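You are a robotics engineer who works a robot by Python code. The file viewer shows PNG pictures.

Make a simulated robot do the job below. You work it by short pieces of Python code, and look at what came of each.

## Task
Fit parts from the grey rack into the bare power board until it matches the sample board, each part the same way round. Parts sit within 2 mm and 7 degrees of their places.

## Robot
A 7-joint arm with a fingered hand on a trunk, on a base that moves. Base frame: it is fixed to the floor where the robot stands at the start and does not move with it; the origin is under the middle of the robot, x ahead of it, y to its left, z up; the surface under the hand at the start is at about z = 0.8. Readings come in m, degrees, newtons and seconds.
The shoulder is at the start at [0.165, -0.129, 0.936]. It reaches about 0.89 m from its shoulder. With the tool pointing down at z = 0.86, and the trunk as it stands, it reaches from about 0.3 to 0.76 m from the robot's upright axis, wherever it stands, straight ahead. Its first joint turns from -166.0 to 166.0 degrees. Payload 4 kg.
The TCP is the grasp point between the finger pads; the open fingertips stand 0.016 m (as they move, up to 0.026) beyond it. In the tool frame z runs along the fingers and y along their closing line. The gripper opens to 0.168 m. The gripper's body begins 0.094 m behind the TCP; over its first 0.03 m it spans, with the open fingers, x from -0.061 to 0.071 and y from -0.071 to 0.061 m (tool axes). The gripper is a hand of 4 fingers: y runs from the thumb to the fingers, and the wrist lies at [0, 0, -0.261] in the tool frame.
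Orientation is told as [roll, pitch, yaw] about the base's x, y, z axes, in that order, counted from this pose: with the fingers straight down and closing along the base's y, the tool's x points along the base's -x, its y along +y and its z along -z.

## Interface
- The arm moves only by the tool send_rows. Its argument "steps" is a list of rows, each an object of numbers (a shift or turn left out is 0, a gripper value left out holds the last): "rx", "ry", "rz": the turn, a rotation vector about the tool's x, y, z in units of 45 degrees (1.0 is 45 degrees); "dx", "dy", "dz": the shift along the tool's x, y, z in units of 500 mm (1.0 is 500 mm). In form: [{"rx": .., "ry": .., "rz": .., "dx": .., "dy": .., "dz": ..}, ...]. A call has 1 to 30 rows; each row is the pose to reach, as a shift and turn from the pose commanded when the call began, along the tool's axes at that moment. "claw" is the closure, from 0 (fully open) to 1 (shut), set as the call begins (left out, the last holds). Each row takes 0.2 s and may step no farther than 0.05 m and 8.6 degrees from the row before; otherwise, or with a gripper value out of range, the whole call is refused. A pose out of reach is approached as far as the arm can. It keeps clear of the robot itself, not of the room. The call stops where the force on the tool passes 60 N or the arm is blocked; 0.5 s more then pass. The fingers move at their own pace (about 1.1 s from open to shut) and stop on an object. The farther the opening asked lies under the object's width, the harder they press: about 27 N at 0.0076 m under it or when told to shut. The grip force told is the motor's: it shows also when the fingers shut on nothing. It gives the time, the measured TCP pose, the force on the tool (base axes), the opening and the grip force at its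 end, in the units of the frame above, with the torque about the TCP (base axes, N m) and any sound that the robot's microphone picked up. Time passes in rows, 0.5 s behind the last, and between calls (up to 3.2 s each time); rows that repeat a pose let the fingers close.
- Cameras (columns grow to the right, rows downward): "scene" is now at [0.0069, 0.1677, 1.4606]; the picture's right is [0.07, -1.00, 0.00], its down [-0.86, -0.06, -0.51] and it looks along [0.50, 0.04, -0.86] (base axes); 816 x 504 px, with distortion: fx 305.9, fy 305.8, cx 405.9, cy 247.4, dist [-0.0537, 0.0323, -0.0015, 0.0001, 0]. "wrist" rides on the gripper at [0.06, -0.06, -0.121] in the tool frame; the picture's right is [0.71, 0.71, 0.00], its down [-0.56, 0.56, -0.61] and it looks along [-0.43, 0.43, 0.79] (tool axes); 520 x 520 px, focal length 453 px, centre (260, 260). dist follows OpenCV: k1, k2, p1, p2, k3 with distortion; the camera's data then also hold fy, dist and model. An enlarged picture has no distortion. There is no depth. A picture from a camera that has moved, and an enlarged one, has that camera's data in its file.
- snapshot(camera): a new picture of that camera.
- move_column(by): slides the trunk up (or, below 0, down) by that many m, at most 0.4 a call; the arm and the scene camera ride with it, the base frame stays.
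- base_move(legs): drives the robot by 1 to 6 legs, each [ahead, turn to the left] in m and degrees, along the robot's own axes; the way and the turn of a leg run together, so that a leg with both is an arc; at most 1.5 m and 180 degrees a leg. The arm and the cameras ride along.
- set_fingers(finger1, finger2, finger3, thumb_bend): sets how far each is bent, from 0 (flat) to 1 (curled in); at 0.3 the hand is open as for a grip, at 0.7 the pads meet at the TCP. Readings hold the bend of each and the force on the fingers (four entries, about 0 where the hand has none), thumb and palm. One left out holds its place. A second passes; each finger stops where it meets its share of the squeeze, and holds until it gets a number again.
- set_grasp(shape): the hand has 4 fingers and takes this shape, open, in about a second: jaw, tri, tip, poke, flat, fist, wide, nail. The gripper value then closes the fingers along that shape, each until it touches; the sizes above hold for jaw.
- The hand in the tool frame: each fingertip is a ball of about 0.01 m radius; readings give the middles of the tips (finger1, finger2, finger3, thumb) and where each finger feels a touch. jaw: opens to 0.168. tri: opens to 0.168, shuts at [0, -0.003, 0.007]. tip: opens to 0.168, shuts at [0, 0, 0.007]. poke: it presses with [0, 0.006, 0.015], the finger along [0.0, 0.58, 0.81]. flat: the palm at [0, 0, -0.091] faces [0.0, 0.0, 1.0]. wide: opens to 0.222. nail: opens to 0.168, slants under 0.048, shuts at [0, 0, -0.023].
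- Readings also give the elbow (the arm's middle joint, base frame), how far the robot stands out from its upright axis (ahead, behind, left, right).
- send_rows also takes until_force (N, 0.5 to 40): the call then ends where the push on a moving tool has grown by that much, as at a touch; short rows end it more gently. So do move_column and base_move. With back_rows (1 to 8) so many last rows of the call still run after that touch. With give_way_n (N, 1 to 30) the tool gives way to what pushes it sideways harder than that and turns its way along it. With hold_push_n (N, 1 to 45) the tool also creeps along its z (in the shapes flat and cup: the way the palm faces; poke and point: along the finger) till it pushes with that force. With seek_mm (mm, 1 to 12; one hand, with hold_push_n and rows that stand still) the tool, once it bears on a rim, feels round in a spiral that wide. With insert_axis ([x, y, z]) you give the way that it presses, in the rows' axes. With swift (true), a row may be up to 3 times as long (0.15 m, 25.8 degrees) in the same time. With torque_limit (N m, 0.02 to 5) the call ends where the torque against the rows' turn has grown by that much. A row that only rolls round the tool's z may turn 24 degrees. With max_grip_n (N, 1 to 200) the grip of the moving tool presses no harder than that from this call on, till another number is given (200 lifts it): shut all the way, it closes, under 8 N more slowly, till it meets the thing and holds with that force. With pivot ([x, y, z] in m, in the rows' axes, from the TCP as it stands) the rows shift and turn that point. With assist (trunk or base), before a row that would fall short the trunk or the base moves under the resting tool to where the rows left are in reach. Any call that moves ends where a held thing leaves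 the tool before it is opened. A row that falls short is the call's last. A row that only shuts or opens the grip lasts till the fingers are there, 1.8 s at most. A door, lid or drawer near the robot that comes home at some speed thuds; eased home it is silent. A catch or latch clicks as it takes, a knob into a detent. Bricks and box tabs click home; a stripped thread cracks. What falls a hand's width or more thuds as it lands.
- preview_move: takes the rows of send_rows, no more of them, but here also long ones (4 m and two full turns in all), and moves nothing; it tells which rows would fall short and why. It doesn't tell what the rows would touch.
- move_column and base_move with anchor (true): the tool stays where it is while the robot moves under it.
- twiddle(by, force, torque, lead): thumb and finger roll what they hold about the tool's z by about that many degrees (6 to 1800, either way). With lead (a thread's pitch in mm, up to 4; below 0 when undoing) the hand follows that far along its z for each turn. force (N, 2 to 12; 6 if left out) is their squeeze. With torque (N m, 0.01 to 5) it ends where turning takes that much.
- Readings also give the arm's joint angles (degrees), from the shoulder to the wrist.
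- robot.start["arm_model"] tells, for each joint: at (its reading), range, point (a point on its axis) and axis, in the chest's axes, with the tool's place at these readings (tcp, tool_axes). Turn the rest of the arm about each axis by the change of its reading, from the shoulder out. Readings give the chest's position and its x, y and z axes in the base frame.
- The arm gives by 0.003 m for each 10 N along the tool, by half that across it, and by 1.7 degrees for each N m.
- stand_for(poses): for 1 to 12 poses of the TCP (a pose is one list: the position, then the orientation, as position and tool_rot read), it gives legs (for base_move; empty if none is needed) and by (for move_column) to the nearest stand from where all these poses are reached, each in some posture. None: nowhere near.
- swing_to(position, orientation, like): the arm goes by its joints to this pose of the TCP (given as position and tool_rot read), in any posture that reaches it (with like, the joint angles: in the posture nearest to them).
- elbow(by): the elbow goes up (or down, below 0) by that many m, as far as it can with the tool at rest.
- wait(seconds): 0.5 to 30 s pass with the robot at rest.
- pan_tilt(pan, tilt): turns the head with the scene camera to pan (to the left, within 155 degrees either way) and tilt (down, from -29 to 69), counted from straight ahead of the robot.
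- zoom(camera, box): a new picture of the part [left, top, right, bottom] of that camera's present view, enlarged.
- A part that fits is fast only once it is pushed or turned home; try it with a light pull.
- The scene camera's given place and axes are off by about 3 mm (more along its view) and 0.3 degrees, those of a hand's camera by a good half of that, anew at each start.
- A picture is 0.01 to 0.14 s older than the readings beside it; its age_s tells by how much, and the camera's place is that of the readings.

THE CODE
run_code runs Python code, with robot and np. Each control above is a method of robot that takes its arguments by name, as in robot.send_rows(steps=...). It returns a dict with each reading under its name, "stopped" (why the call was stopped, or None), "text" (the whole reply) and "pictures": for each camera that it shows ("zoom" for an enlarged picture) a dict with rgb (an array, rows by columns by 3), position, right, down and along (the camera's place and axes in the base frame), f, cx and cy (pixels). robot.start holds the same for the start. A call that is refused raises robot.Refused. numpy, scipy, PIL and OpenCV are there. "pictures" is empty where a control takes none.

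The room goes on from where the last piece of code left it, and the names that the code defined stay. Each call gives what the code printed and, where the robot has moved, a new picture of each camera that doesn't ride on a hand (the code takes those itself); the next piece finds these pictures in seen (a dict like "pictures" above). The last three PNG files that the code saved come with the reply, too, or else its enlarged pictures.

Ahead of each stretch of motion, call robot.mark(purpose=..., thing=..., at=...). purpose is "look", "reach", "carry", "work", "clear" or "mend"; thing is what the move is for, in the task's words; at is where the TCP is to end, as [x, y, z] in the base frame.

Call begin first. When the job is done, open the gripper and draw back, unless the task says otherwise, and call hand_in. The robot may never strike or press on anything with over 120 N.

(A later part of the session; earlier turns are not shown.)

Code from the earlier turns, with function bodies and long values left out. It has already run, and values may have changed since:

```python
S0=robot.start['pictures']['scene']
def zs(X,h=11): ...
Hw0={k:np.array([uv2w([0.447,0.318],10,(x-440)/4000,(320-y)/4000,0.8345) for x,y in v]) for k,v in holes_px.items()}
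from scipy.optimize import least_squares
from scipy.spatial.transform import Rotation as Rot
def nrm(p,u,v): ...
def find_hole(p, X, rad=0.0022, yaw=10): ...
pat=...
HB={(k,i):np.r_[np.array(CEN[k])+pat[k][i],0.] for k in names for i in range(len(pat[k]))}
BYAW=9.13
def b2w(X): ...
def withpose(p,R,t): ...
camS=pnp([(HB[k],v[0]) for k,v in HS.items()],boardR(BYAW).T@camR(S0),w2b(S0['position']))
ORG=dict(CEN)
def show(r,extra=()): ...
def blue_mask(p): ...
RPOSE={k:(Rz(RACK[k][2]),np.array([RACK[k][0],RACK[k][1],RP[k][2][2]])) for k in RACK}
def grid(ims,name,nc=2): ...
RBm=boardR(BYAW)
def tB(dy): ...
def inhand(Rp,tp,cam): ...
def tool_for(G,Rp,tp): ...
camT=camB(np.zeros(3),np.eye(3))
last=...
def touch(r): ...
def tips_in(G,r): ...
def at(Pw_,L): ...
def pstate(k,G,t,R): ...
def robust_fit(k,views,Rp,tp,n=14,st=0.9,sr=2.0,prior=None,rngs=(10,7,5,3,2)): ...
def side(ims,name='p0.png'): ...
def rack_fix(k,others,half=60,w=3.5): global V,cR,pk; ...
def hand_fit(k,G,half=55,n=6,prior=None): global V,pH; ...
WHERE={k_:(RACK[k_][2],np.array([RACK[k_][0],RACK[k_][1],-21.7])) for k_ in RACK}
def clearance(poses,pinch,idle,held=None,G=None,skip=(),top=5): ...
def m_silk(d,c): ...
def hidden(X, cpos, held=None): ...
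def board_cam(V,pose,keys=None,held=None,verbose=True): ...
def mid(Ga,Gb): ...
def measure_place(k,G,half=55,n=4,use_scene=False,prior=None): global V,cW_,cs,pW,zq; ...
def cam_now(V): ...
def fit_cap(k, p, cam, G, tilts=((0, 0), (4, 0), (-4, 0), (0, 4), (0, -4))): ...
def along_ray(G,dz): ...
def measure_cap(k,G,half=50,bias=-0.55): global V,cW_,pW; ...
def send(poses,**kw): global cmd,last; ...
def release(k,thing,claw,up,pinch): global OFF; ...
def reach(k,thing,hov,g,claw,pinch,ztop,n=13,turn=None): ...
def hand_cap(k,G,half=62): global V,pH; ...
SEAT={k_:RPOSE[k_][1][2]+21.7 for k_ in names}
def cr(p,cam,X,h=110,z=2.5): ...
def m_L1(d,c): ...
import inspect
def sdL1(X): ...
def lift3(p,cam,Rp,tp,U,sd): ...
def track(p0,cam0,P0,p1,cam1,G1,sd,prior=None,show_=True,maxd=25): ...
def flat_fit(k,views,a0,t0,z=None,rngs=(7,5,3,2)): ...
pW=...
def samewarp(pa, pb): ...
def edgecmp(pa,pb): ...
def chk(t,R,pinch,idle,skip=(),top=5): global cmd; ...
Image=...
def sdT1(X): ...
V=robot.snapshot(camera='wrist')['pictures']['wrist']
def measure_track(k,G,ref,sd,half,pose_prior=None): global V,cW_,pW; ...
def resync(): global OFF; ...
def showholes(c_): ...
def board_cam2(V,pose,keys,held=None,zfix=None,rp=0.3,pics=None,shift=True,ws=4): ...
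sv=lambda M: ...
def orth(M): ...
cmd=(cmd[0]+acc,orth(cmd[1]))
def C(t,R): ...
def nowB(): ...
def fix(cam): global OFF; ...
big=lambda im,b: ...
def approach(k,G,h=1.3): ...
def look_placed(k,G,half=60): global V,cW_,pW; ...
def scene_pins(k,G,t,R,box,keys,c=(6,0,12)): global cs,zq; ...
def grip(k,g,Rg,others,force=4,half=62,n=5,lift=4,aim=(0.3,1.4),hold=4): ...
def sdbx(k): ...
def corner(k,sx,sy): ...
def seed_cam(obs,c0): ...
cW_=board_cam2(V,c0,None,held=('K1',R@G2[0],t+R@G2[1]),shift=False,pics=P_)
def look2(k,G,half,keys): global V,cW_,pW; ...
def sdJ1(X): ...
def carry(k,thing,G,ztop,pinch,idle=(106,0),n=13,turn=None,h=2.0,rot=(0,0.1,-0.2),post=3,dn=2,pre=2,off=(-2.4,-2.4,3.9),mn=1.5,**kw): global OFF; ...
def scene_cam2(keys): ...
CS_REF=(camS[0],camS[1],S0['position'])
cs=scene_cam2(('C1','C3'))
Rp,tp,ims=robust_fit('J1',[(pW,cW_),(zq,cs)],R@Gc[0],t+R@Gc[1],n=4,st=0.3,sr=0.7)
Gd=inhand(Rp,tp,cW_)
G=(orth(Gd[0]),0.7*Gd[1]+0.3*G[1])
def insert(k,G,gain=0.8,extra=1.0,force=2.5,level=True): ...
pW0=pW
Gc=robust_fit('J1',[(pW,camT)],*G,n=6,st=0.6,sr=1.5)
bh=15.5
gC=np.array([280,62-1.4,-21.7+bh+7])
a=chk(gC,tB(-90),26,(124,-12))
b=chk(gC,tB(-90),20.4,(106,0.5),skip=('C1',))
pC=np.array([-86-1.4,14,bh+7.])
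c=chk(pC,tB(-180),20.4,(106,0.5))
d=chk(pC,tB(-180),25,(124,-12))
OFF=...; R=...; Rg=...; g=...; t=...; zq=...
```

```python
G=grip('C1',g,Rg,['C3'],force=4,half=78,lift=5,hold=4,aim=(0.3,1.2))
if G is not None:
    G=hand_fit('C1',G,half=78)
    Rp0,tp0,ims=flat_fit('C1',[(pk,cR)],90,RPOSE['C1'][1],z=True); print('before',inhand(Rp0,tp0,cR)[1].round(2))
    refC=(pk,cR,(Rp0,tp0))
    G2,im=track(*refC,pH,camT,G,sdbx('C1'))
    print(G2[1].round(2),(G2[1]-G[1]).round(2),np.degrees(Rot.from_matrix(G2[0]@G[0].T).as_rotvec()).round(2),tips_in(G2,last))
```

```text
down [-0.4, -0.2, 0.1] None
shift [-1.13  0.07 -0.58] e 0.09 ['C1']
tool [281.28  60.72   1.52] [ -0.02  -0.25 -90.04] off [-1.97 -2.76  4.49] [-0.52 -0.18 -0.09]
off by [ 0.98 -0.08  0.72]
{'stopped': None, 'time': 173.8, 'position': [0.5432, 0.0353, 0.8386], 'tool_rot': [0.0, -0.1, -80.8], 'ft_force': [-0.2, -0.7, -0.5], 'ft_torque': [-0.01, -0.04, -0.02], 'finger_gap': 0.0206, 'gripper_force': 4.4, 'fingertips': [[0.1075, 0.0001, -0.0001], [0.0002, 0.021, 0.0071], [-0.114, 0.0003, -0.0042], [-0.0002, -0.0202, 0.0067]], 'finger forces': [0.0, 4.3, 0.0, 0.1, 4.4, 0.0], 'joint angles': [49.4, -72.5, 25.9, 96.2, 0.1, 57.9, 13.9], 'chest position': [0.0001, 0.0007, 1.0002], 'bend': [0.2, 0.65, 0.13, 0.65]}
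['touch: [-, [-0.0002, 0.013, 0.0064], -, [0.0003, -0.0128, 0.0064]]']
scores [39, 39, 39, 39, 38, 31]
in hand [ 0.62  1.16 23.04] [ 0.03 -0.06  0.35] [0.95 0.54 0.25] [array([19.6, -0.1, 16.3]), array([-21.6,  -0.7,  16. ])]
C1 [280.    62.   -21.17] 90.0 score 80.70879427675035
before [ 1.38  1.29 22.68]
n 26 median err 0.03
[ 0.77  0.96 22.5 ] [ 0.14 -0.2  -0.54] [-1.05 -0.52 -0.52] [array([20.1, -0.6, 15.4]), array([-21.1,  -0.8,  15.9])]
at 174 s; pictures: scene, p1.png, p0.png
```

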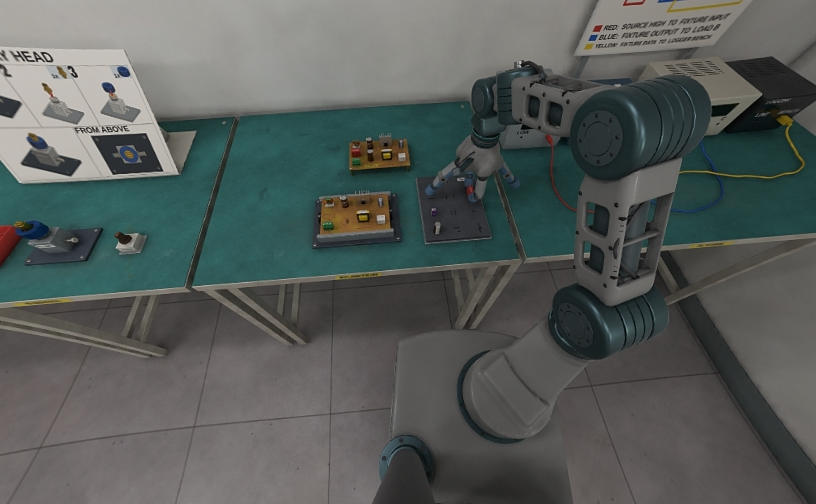

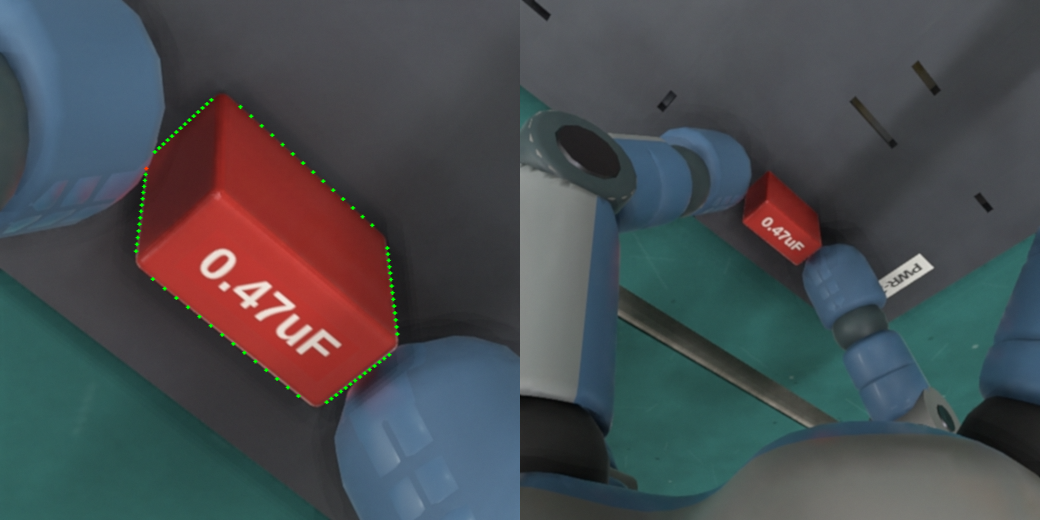

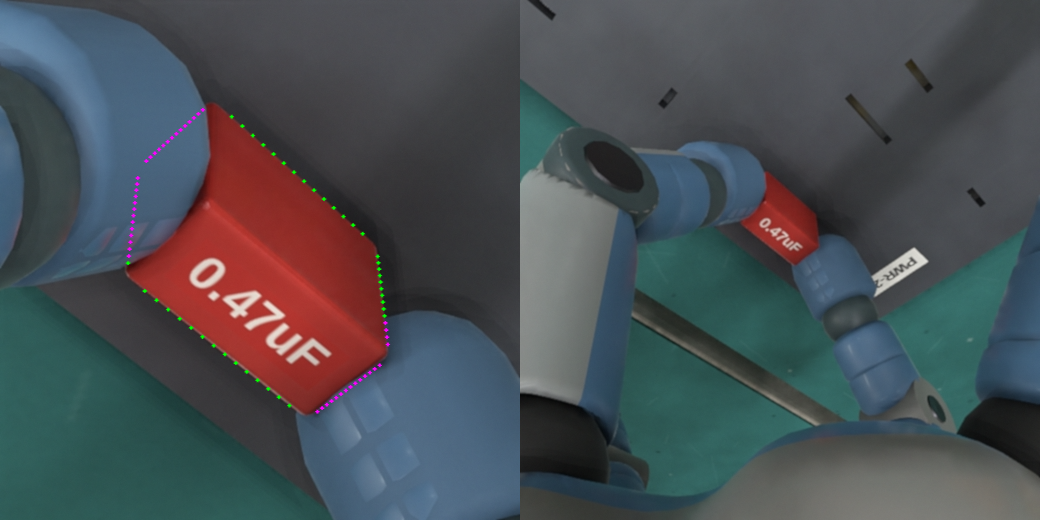

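```python
G=(orth(G2[0]),G2[1])
ok=carry('C1','film capacitor C1',G,68,20.4,idle=(106,0),n=16,pre=2,post=3,h=2.0,off=(-1.6,-1.7,4.5),rot=(0,0.05,-0.15))
if ok:
    print(((np.array(last['position'])-cmd[0])*1000).round(1))
    t,R=look2('C1',G,78,['C1','J1','C3','L1','C2','Q1','T1']); grid(board_cam.ims,'p1.png',3)
    G2,im=track(pH,camT,G,pW,camT,G,sdbx('C1')); print('track',(G2[1]-G[1]).round(2),np.degrees(Rot.from_matrix(G2[0]@G[0].T).as_rotvec()).round(2)); pstate('C1',G2,t,R)
    zq=zs(b2w([-86,14,8]),8)
    side([edgecmp(pH,pW),V['rgb'],zq['rgb']])
```

```text
clearance [(('part', 'clampL'), (8.6, 20)), (('th', 'clampL'), (10.6, 20)), (('part', 'Q1'), (11.8, 11)), (('f2', 'board'), (12.5, 20)), (('th', 'board'), (12.6, 20))]
{'stopped': None, 'time': 178.6, 'position': [0.4394, 0.3887, 0.861], 'tool_rot': [-0.1, -0.3, -171.0], 'ft_force': [0.4, 0.3, -0.6], 'ft_torque': [0.0, 0.0, -0.03], 'finger_gap': 0.0205, 'gripper_force': 3.3, 'fingertips': [[0.1075, 0.0001, -0.0001], [0.0002, 0.0194, 0.0072], [-0.114, 0.0003, -0.0042], [-0.0002, -0.0202, 0.0067]], 'finger forces': [0.0, 4.4, 0.0, 0.0, 4.4, 0.1], 'joint angles': [8.6, -70.8, 36.6, 74.1, -1.1, 69.3, 144.2], 'chest position': [0.0007, -0.0001, 0.9991], 'bend': [0.2, 0.65, 0.13, 0.65]}
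['touch: [-, [0.0004, 0.0132, 0.0072], -, [-0.0002, -0.0126, 0.0075]]']
[-0.3 -1.3  1.3]
board: holes 0 lines {'C1': 17, 'J1': 13, 'C3': 10, 'L1': 0, 'C2': 4, 'Q1': 18, 'T1': 3} cost 0.37 tool [-87.69  14.46  29.19] [  -0.28   -0.45 -180.31]
tool [-87.69  14.46  29.19] [  -0.28   -0.45 -180.31] off [-0.61 -0.75  4.15] [ 0.12  0.26 -0.15]
C1 body [-0.84  1.05  6.68] tilt/yaw [-0.19  0.15 -0.  ] pin errors [[-0.85, 1.03, 2.21], [-0.85, 1.03, 2.15]]
n 25 median err 0.03
track [0.04 0.29 0.28] [-0.28  0.25 -0.16]
C1 body [-0.56  1.09  6.39] tilt/yaw [ 0.06 -0.12  0.15] pin errors [[-0.55, 1.06, 1.87], [-0.55, 1.12, 1.92]]
at 179 s; pictures: scene, p1.png, p0.png
```

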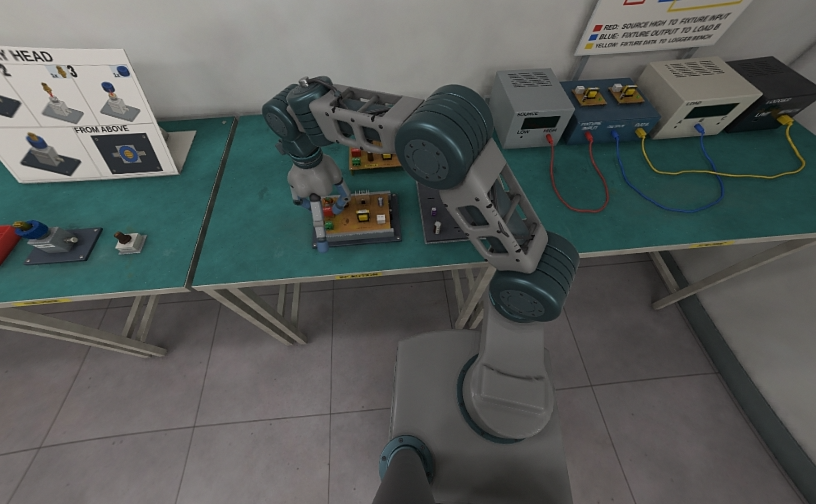

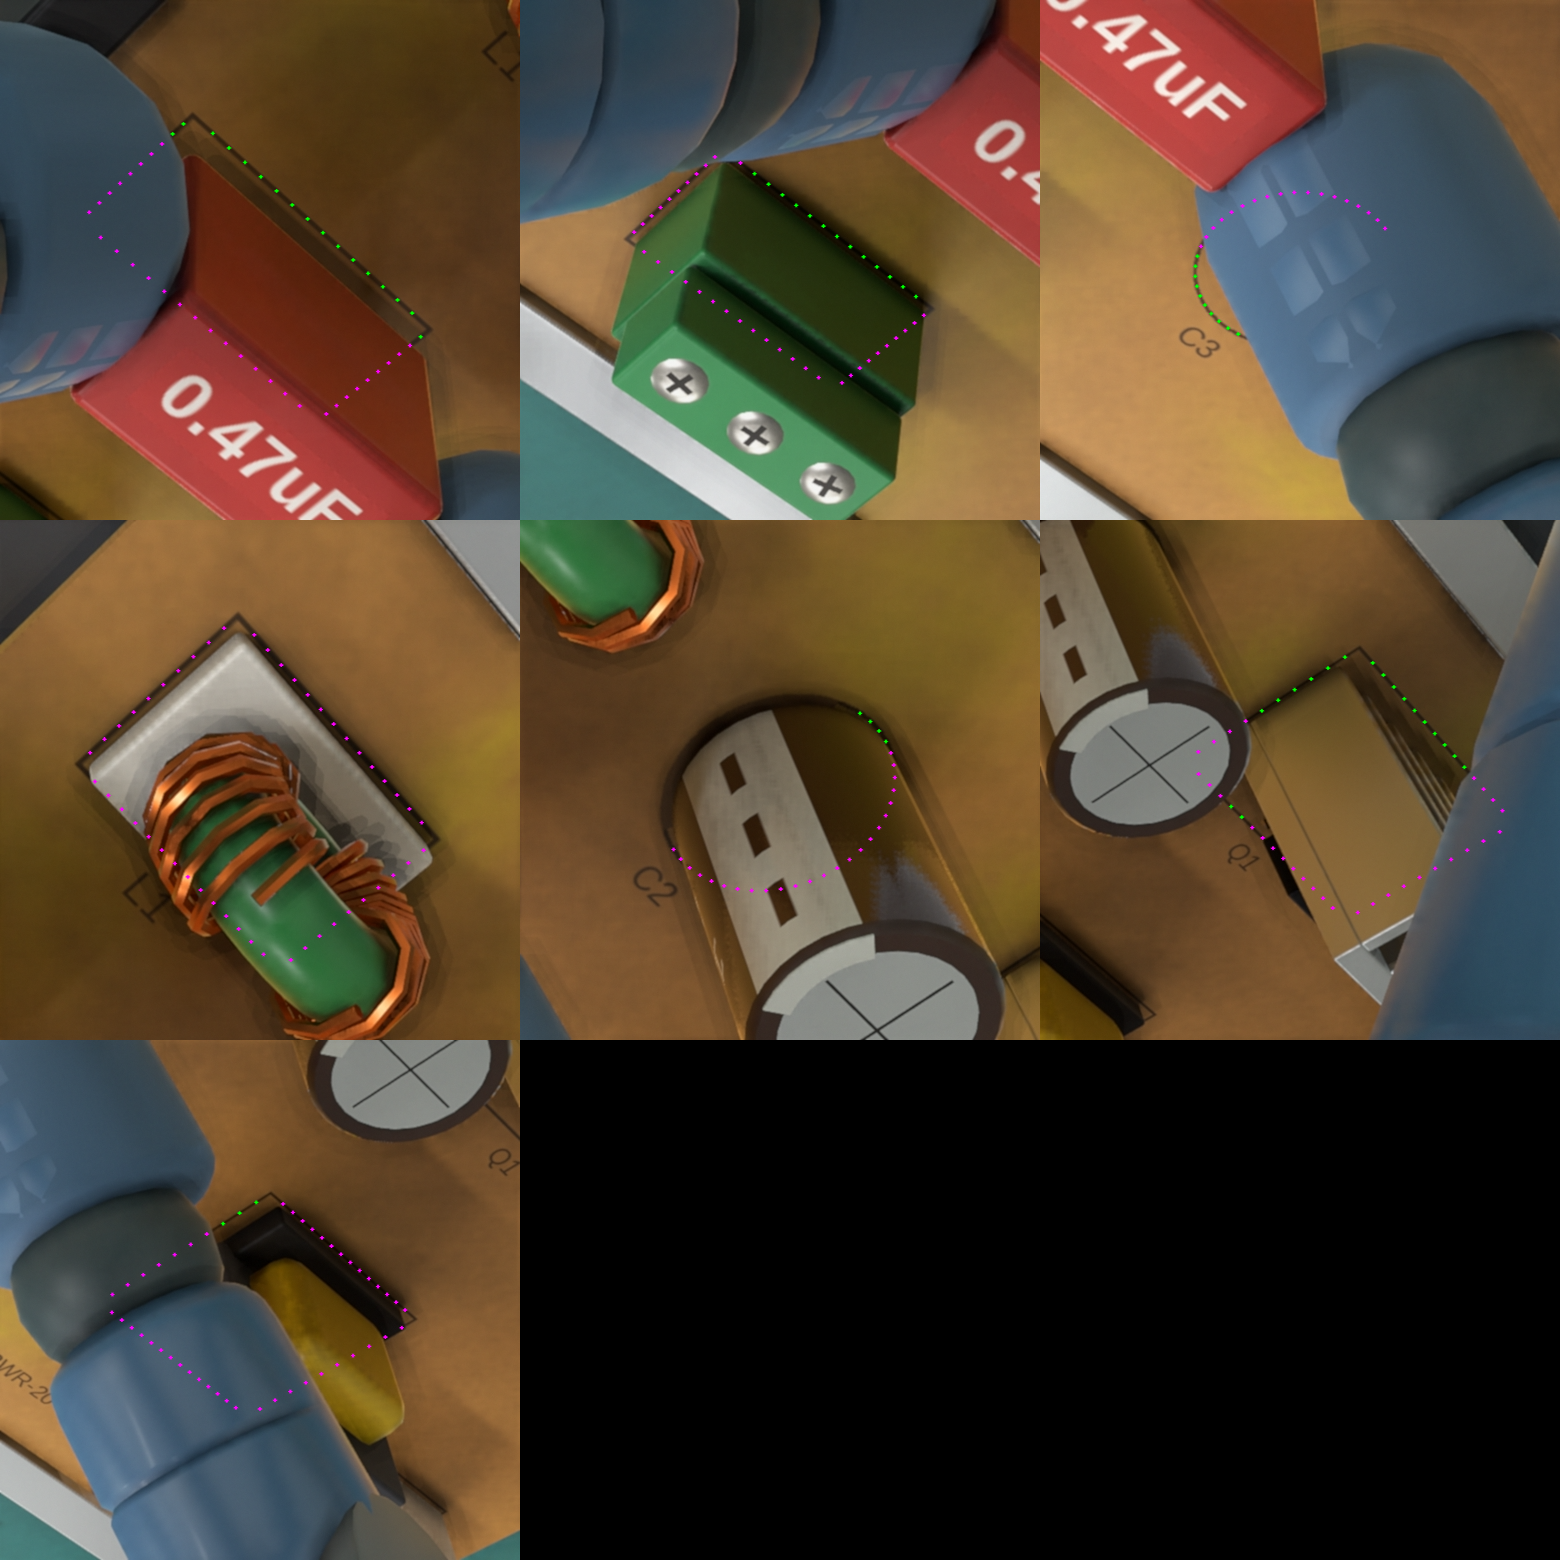

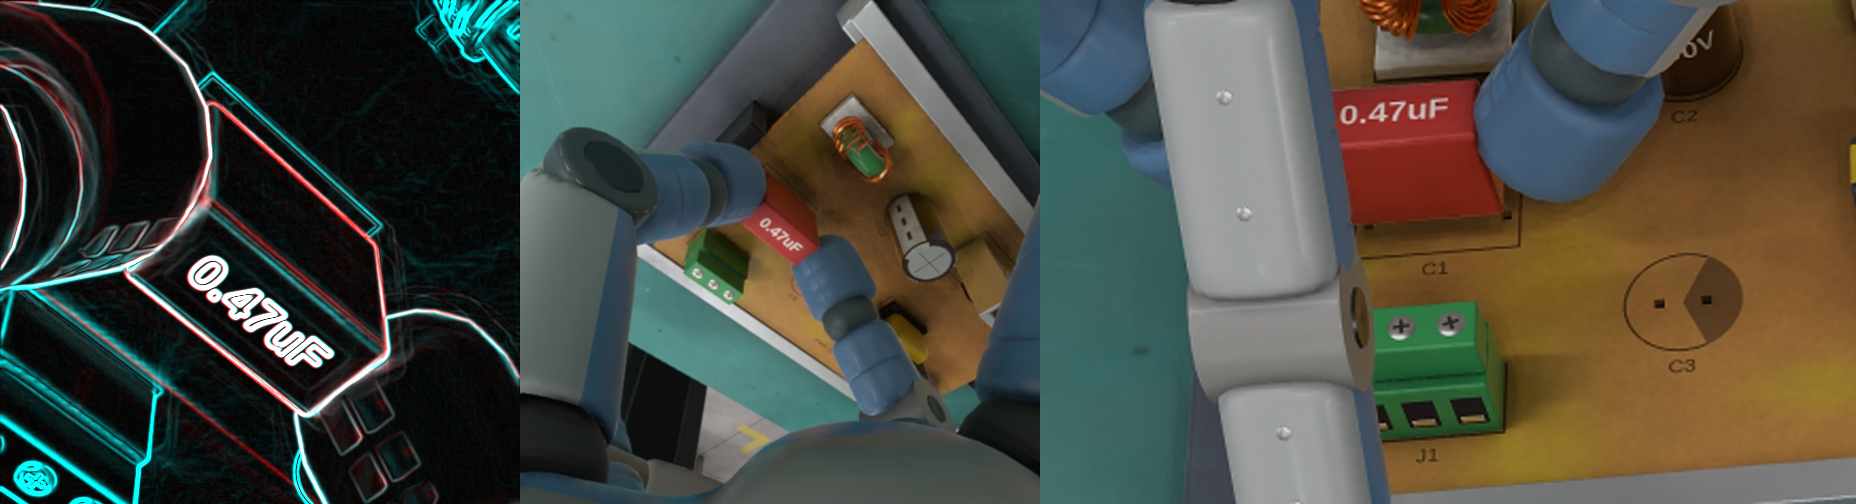

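```python
cs=scene_cam2(('C1','C3')); zq=zs(b2w([-82,14,14]),7); blue_mask(zq); zq['mask'][:,:318]=True
Rp,tp,ims=robust_fit('C1',[(pW,cW_),(zq,cs)],R@G2[0],t+R@G2[1],n=4,st=0.3,sr=0.7); Gd=inhand(Rp,tp,cW_); print('both',Gd[1].round(2),(Gd[1]-G2[1]).round(2)); pstate('C1',Gd,t,R)
Image.fromarray(np.hstack([big(zq['rgb'],(290,120,520,380)),big(ims[1],(290,120,520,380))])).save('p1.png'); side([ims[0]])
```

```text
scene holes 2 [  65.1 -450.3  614.8] 0.03189379495859679
scores [52, 52, 52, 51]
both [ 0.83  0.71 22.59] [ 0.02 -0.54 -0.2 ]
C1 body [-1.09  1.12  6.59] tilt/yaw [-0.16  0.83 -0.58] pin errors [[-1.16, 1.22, 2.26], [-1.16, 0.99, 1.93]]
at 179 s; pictures: p1.png, p0.png
```

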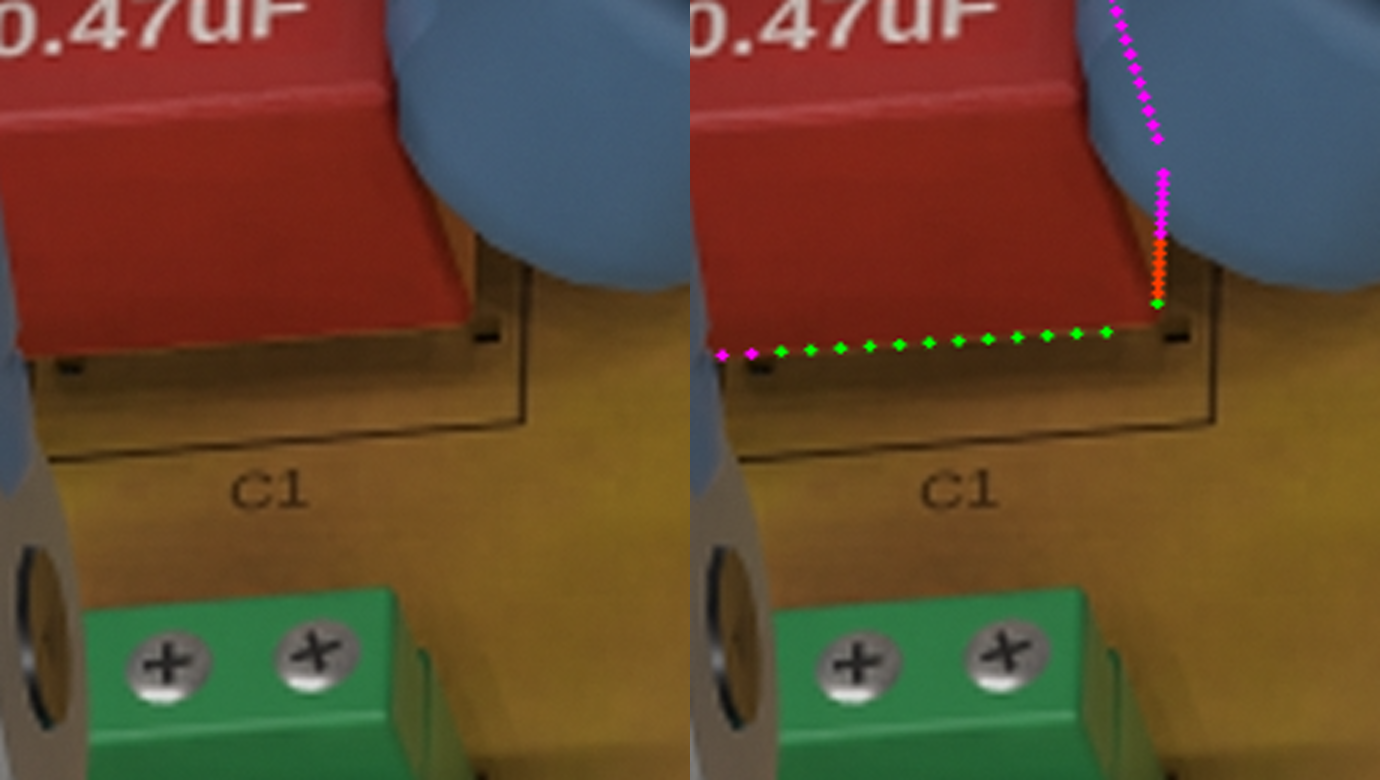

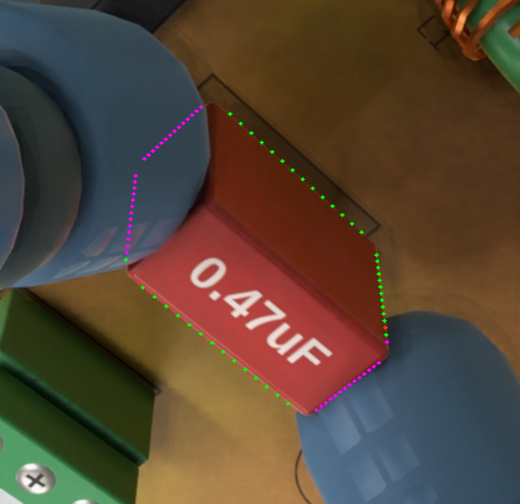

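```python
G=(orth(G2[0]),G2[1]+np.array([0,-0.15,-0.08]))
r=insert('C1',G,gain=0.9,extra=0.8,level=False)
pW0=pW; t,R=look2('C1',G,78,['C1','J1','C3','L1','C2','Q1','T1'])
G2,im=track(pW0,camT,G,pW,camT,G,sdbx('C1')); print('track',(G2[1]-G[1]).round(2),np.degrees(Rot.from_matrix(G2[0]@G[0].T).as_rotvec()).round(2)); pstate('C1',G2,t,R)
zq=zs(b2w([-82,14,8]),7)
side([edgecmp(pW0,pW),pW['rgb'],zq['rgb']])
```

```text
{'stopped': None, 'time': 180.8, 'position': [0.4366, 0.3877, 0.8546], 'tool_rot': [-0.2, -0.3, -171.0], 'ft_force': [0.8, -0.1, 0.1], 'ft_torque': [-0.01, -0.01, 0.02], 'finger_gap': 0.0205, 'gripper_force': 3.9, 'fingertips': [[0.1075, 0.0001, -0.0001], [0.0002, 0.0194, 0.0072], [-0.114, 0.0003, -0.0042], [-0.0002, -0.0202, 0.0067]], 'finger forces': [0.0, 4.5, 0.0, 0.0, 4.5, 0.0], 'joint angles': [9.0, -71.3, 36.8, 75.0, -1.1, 68.2, 144.3], 'chest position': [0.0007, -0.0002, 0.9991]}
['touch: [-, [-0.0008, 0.0131, 0.0071], -, [0.0003, -0.0128, 0.0076]]']
board: holes 0 lines {'C1': 0, 'J1': 14, 'C3': 11, 'L1': 0, 'C2': 4, 'Q1': 13, 'T1': 3} cost 0.12 tool [-86.78  12.64  22.9 ] [  -0.24   -0.33 -180.23]
tool [-86.78  12.64  22.9 ] [  -0.24   -0.33 -180.23] off [-1.39 -1.16  4.6 ] [ 0.1   0.14 -0.07]
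C1 body [ 0.22 -0.68  0.19] tilt/yaw [ 0.18 -0.16  0.24] pin errors [[0.23, -0.71, -4.35], [0.23, -0.62, -4.28]]
n 22 median err 0.08
track [-0.04  0.06  0.08] [-0.11  0.19 -0.03]
C1 body [ 0.28 -0.73  0.11] tilt/yaw [ 0.37 -0.27  0.27] pin errors [[0.3, -0.75, -4.45], [0.3, -0.64, -4.34]]
at 181 s; pictures: scene, p0.png
```

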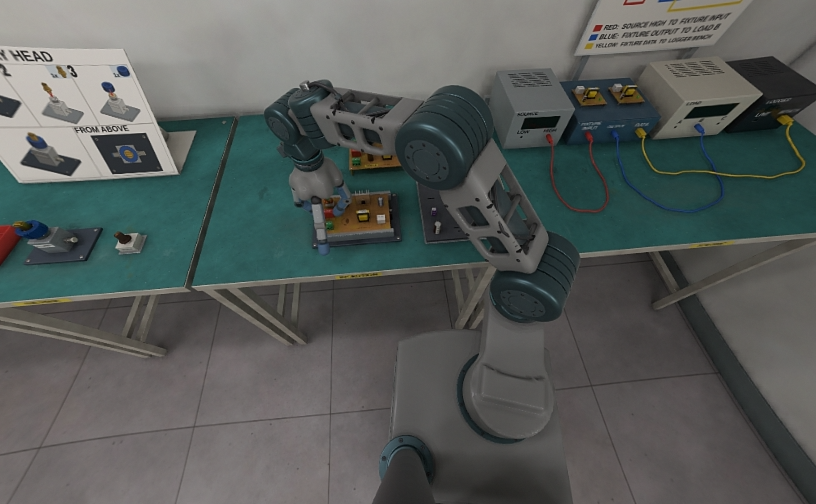

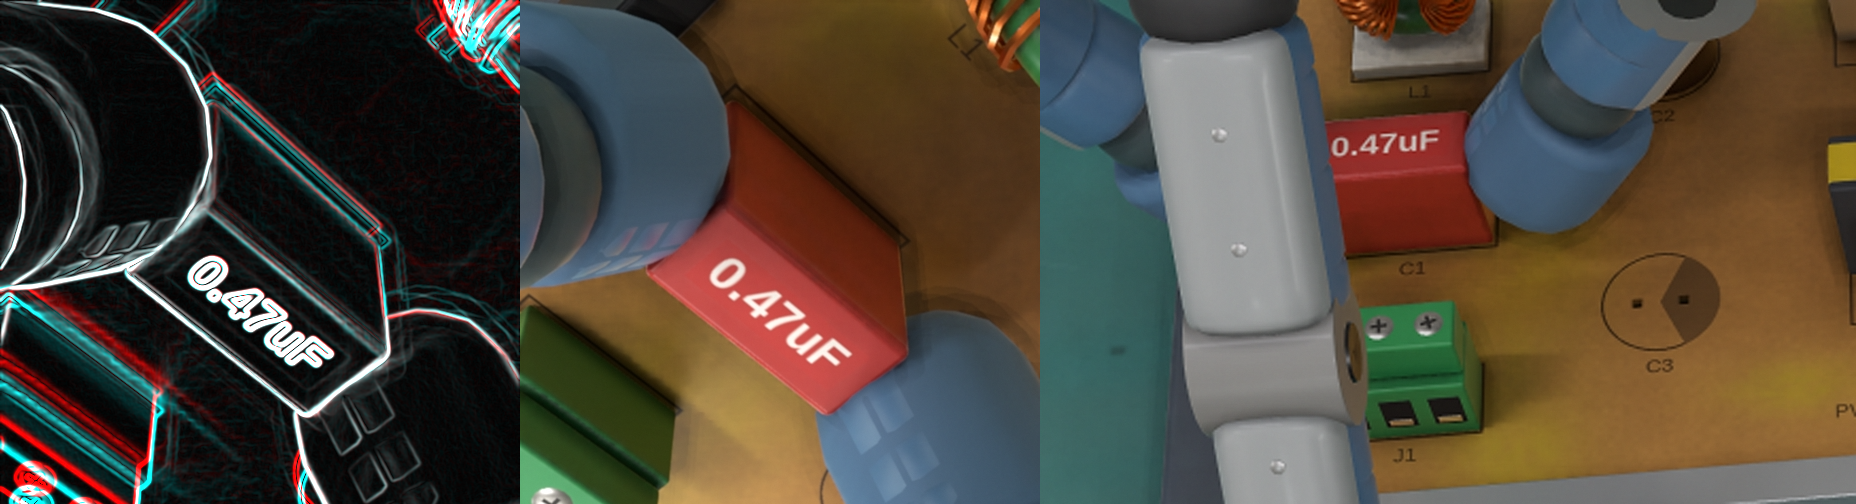

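```python
t,R=nowB()
r=send([C(t+[0,0.1,-d],R) for d in (0.4,0.8)],until_force=2); show(r); touch(r)
pW0=pW; t,R=look2('C1',G2,78,['C1','J1','C3','L1','C2','Q1','T1'])
G3,im=track(pW0,camT,G2,pW,camT,G2,sdbx('C1')); print('track',(G3[1]-G2[1]).round(2),np.degrees(Rot.from_matrix(G3[0]@G2[0].T).as_rotvec()).round(2)); pstate('C1',G3,t,R)
WHERE['C1']=(0,np.r_[ORG['C1'],0.])
for bh in (21,24):
    print('ball',bh)
    gC=np.array([176-1.4,-42,-21.7+bh+7]); a=chk(gC,tB(-180),22,(124,-12)); b=chk(gC,tB(-180),16.3,(106,0.5),skip=('C3',))
    pC=np.array([-46,-6-1.4,bh+7.]); c=chk(pC,tB(-90),16.3,(106,0.5)); d=chk(pC,tB(-90),21,(124,-12))
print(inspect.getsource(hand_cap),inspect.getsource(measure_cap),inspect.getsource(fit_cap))
```

```text
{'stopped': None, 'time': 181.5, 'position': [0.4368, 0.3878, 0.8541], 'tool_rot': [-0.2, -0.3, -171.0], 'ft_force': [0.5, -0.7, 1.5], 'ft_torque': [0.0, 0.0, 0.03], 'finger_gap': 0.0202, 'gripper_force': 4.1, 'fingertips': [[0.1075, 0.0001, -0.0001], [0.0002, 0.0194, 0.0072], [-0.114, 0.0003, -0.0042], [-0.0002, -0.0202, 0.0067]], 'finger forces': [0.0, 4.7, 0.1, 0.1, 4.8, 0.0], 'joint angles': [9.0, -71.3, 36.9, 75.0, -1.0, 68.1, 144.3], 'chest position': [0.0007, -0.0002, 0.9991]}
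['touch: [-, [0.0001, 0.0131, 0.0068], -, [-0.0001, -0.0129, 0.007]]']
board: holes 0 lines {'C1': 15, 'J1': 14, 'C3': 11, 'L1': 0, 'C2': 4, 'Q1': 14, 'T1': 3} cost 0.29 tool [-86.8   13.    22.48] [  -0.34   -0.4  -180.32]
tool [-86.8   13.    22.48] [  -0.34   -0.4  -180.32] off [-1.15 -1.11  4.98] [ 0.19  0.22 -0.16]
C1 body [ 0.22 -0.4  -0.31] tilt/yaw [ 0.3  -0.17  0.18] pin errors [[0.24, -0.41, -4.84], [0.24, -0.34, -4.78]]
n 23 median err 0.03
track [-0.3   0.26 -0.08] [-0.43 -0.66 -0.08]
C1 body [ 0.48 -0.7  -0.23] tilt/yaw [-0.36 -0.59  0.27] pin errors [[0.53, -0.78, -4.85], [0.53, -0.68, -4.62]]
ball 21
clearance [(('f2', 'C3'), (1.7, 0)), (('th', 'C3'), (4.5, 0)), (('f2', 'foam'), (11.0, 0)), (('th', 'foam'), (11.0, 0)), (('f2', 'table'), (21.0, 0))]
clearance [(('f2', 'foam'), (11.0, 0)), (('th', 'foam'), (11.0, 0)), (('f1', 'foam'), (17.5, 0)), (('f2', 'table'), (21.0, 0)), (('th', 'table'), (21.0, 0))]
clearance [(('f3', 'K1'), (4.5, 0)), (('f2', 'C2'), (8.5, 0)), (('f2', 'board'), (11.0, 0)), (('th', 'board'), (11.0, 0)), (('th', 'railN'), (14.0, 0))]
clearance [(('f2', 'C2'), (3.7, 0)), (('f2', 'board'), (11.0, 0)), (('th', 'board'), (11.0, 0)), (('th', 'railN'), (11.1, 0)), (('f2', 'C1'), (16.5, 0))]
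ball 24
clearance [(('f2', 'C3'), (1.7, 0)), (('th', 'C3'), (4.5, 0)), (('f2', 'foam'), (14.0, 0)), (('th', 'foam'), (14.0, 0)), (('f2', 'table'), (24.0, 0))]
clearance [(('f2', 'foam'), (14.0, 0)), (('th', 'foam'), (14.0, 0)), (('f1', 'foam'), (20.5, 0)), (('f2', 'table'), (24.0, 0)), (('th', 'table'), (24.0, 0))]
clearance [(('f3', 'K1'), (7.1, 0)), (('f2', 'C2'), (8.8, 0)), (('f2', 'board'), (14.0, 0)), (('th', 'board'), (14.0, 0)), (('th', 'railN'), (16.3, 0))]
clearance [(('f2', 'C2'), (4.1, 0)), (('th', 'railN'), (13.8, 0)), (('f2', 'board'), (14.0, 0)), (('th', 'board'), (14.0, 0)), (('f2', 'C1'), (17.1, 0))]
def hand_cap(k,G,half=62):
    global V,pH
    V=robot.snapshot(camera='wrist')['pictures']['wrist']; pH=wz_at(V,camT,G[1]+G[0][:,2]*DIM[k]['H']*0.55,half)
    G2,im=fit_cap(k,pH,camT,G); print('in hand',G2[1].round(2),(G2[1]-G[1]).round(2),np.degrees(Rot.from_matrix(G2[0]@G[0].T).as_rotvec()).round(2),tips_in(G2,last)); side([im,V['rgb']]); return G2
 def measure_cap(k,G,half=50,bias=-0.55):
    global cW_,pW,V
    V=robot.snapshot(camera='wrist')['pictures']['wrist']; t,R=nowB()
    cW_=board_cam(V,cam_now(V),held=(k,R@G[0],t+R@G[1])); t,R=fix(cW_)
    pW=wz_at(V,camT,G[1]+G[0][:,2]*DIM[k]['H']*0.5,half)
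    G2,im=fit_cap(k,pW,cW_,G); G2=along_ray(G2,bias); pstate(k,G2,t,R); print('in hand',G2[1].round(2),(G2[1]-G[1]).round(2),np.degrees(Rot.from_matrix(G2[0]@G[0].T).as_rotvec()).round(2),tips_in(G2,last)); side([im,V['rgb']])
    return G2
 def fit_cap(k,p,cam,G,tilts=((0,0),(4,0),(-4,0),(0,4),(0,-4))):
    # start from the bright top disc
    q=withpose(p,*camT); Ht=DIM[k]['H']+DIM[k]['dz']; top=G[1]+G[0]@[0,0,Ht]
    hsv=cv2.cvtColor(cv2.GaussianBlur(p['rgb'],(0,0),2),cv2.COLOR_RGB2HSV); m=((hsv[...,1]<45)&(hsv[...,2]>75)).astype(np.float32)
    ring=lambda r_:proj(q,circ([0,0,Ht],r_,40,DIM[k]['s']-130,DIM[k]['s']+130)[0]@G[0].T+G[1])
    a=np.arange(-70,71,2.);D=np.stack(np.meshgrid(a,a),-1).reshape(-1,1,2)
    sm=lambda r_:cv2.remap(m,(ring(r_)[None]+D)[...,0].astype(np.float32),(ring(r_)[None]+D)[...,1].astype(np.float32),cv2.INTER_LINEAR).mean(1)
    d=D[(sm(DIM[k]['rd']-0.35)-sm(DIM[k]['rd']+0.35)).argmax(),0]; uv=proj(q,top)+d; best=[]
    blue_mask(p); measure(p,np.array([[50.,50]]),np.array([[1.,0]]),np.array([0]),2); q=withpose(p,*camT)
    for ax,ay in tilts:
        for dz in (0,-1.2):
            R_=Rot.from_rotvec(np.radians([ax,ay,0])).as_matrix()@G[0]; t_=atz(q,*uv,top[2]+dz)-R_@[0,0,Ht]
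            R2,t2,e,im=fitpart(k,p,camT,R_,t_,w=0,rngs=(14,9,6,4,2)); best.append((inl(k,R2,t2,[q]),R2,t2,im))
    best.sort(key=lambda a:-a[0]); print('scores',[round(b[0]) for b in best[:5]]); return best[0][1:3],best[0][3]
at 181 s; pictures: scene, 1103_zoom.png, 1104_zoom.png, 1105_zoom.png
```

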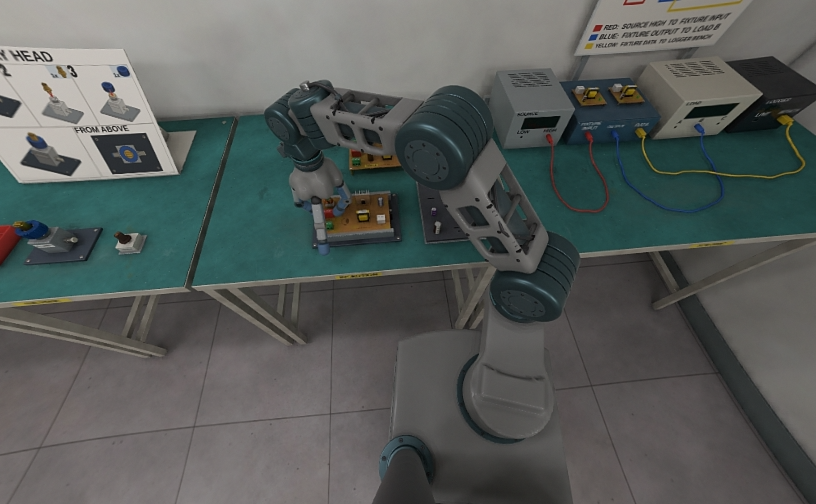

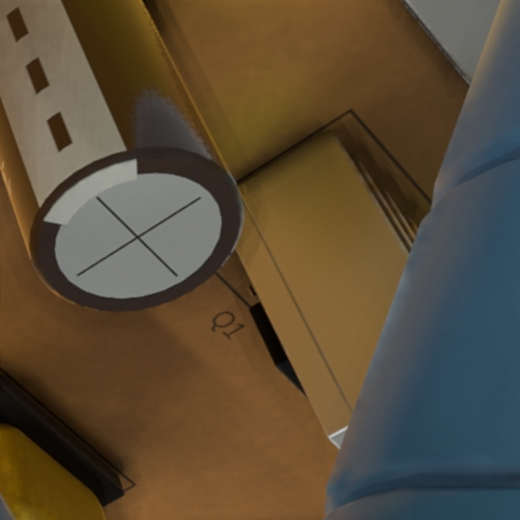

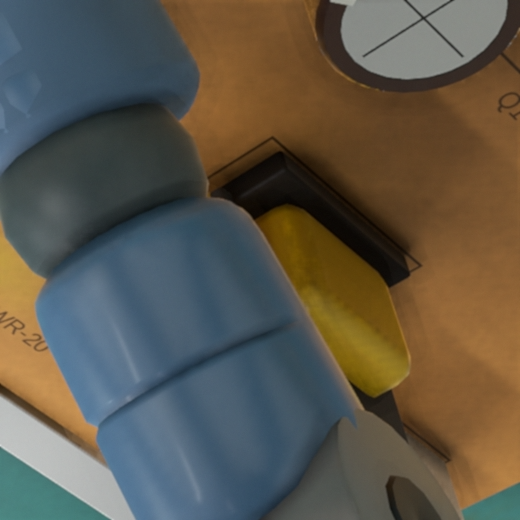

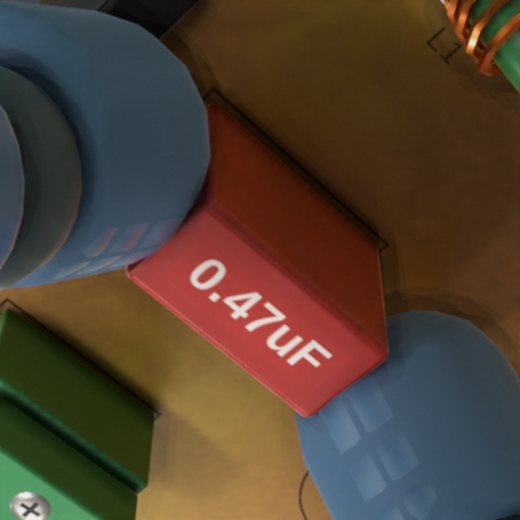

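```python
release('C1','film capacitor C1',0.81,24,25)
OFF=(np.array([-1.6,-2.0,4.3])/1000,OFF[1])
k='C3'; Rg=tB(-180); g=np.array([176,-42,-21.7+22.5+7])
if reach(k,'capacitor C3',(g+[-1.3,0,27],Rg),g,0.845,22,58,n=12):
    print(((np.array(last['position'])-cmd[0])*1000).round(1))
    t,R=rack_fix(k,[],half=70)
    zq=zs(b2w([-22,15,10]),50); Image.fromarray(zq['rgb']).save('p1.png')
```

```text
[]
released [0.9, -0.5, -0.5] 0.0302 None
clearance [(('th', 'C1'), (10.1, 0)), (('f2', 'C1'), (11.3, 0)), (('f2', 'C3'), (11.8, 13)), (('th', 'C3'), (13.3, 13)), (('f2', 'T1'), (15.6, 3))]
{'stopped': None, 'time': 186.7, 'position': [0.426, 0.1215, 0.868], 'tool_rot': [0.1, 0.3, -171.0], 'ft_force': [-0.2, 0.6, 0.5], 'ft_torque': [-0.01, 0.03, 0.01], 'finger_gap': 0.0283, 'gripper_force': 3.3, 'fingertips': [[0.1062, 0.0001, 0.0001], [0.0001, 0.0181, 0.0041], [-0.1075, 0.0006, -0.0002], [-0.0002, -0.0205, 0.0053]], 'finger forces': [0.0, 0.1, 0.0, 0.0, 0.1, 0.1], 'joint angles': [40.7, -84.8, 8.0, 115.3, 0.5, 56.6, 124.7], 'chest position': [0.0007, -0.0003, 0.9991]}
[-0.6 -1.7  2.8]
shift [ 1.19 -0.62 -0.27] e 0.16 ['C3']
tool [173.31 -41.49  34.99] [   0.27    0.23 -180.25] off [-1.31 -0.54  4.49] [-0.05 -0.05 -0.41]
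at 187 s; pictures: scene, p0.png, p1.png
```

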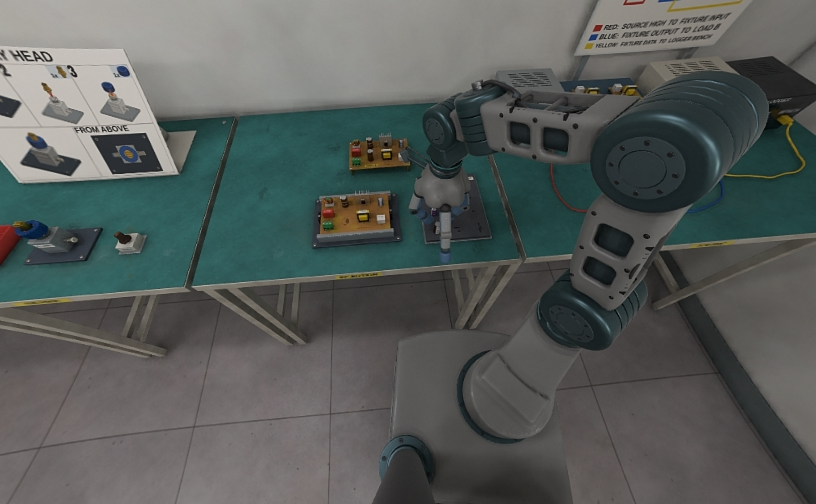

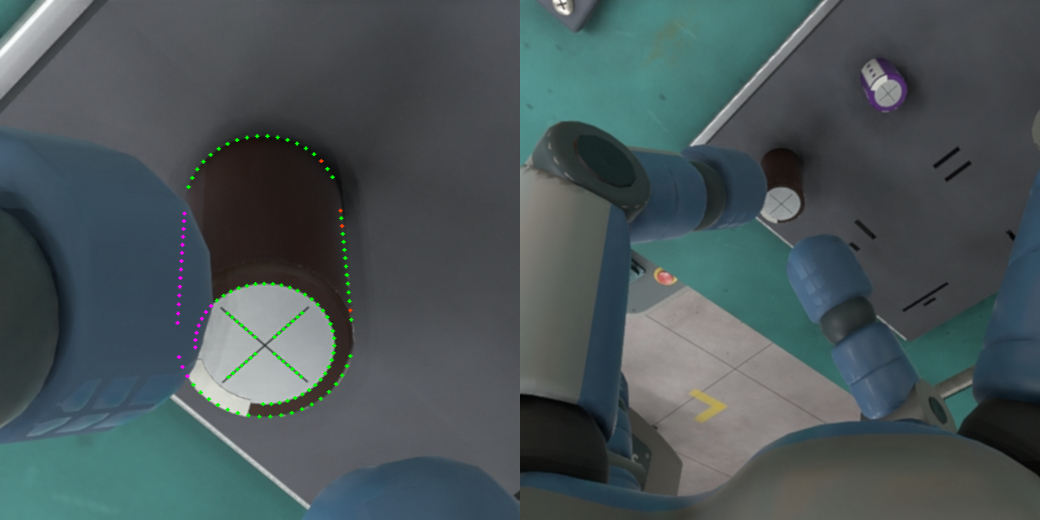

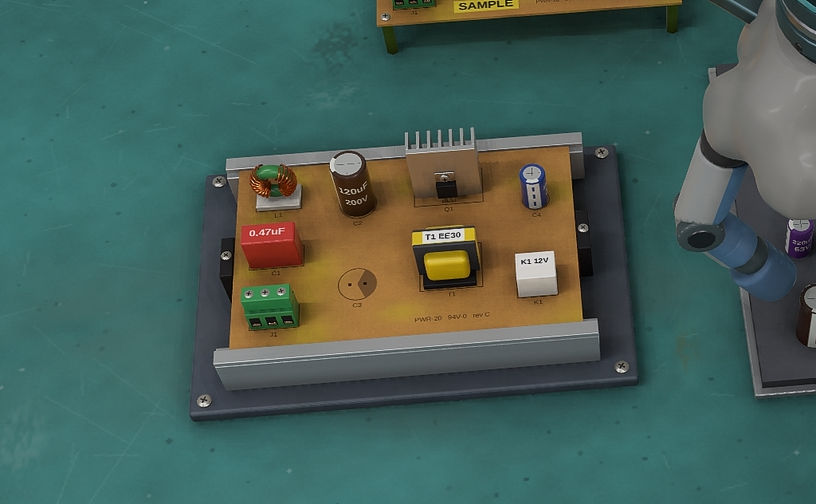

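```python
gg=g-Rg@np.array([0.3,1.3,0])
r=send([C(gg+[0,0,25.5],Rg),C(gg+[0,0,22],Rg)],claw=0.812); show(r,('bend',)); touch(r)
t,R=rack_fix('C3',[],half=70)
```

```text
{'stopped': None, 'time': 187.6, 'position': [0.4251, 0.1205, 0.8616], 'tool_rot': [0.1, -0.1, -170.5], 'ft_force': [-0.2, 0.1, -0.8], 'ft_torque': [-0.03, 0.03, 0.04], 'finger_gap': 0.0304, 'gripper_force': 0.1, 'fingertips': [[0.1239, -0.0006, -0.0129], [-0.0005, 0.0251, 0.0067], [-0.1242, -0.0002, -0.0133], [-0.0002, -0.0247, 0.007]], 'finger forces': [0.0, 0.1, 0.1, 0.1, 0.0, 0.0], 'joint angles': [42.7, -86.5, 9.4, 114.0, -0.1, 56.8, 124.3], 'chest position': [0.0002, -0.0, 0.9985], 'bend': [0.05, 0.63, 0.05, 0.63]}
[]
shift [-0.13  0.27 -0.21] e 0.19 ['C3']
tool [174.67 -42.36  29.95] [   0.16   -0.49 -179.96] off [-1.38 -0.52  4.64] [-0.29  0.41 -0.37]
at 188 s; pictures: scene, p0.png
```

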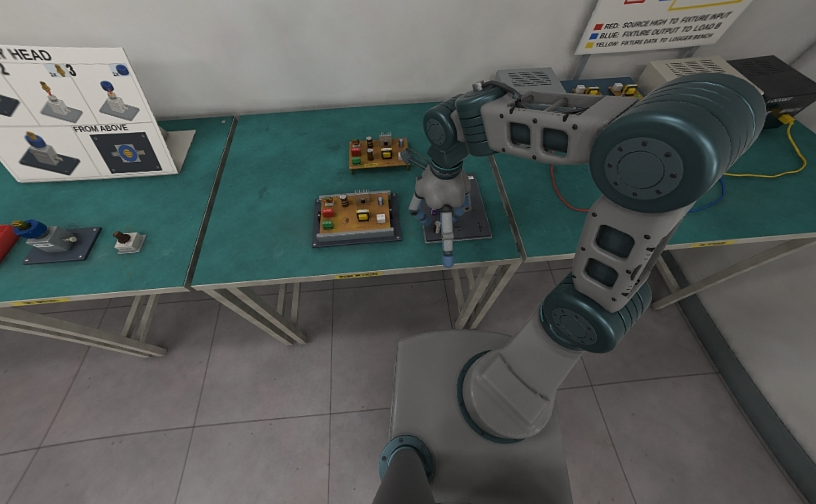

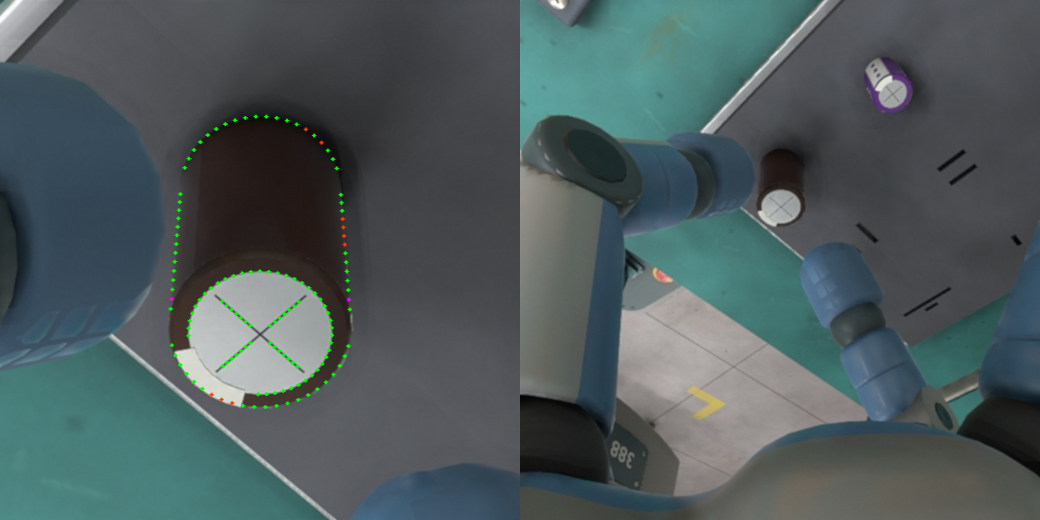

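```python
OFF=(OFF[0],Rot.from_rotvec(np.radians([-0.1,0.15,-0.3])).as_matrix())
G=grip('C3',g,Rg,[],force=4,half=80,lift=4,hold=6,aim=(0.3,1.3))
if G is not None: G0=G; G=hand_cap('C3',G,half=80)
```

```text
down [-0.1, 0.2, 0.1] None
shift [0.09 0.68 0.94] e 0.13 ['C3']
tool [174.32 -42.74   7.19] [   0.29   -0.05 -179.96] off [-1.87 -0.22  4.03] [-0.4   0.16 -0.26]
off by [-0.38 -0.44 -0.61]
{'stopped': None, 'time': 191.8, 'position': [0.4251, 0.1209, 0.8443], 'tool_rot': [0.2, 0.1, -170.4], 'ft_force': [0.3, 0.5, -0.2], 'ft_torque': [0.01, 0.0, -0.05], 'finger_gap': 0.0142, 'gripper_force': 3.7, 'fingertips': [[0.1081, 0.0003, 0.0], [0.0006, 0.0163, 0.0069], [-0.1081, -0.0002, -0.0007], [0.0006, -0.0155, 0.0066]], 'finger forces': [0.0, 4.5, 0.0, 0.0, 4.6, 0.0], 'joint angles': [42.7, -86.7, 11.0, 116.0, 0.5, 53.0, 124.1], 'chest position': [0.0001, -0.0002, 0.9986], 'bend': [0.19, 0.67, 0.19, 0.67]}
['touch: [-, [0.0003, 0.0083, 0.0076], -, [-0.0006, -0.0094, 0.0075]]']
scores [92, 92, 92, 92, 92]
in hand [-0.33  0.52 28.67] [-0.74 -0.71 -0.52] [ 0.36 -0.38 -0.1 ] [array([-0.8, 15.5, 22. ]), array([ -0.8, -16.3,  21.9])]
at 192 s; pictures: scene, p1.png, p0.png
```

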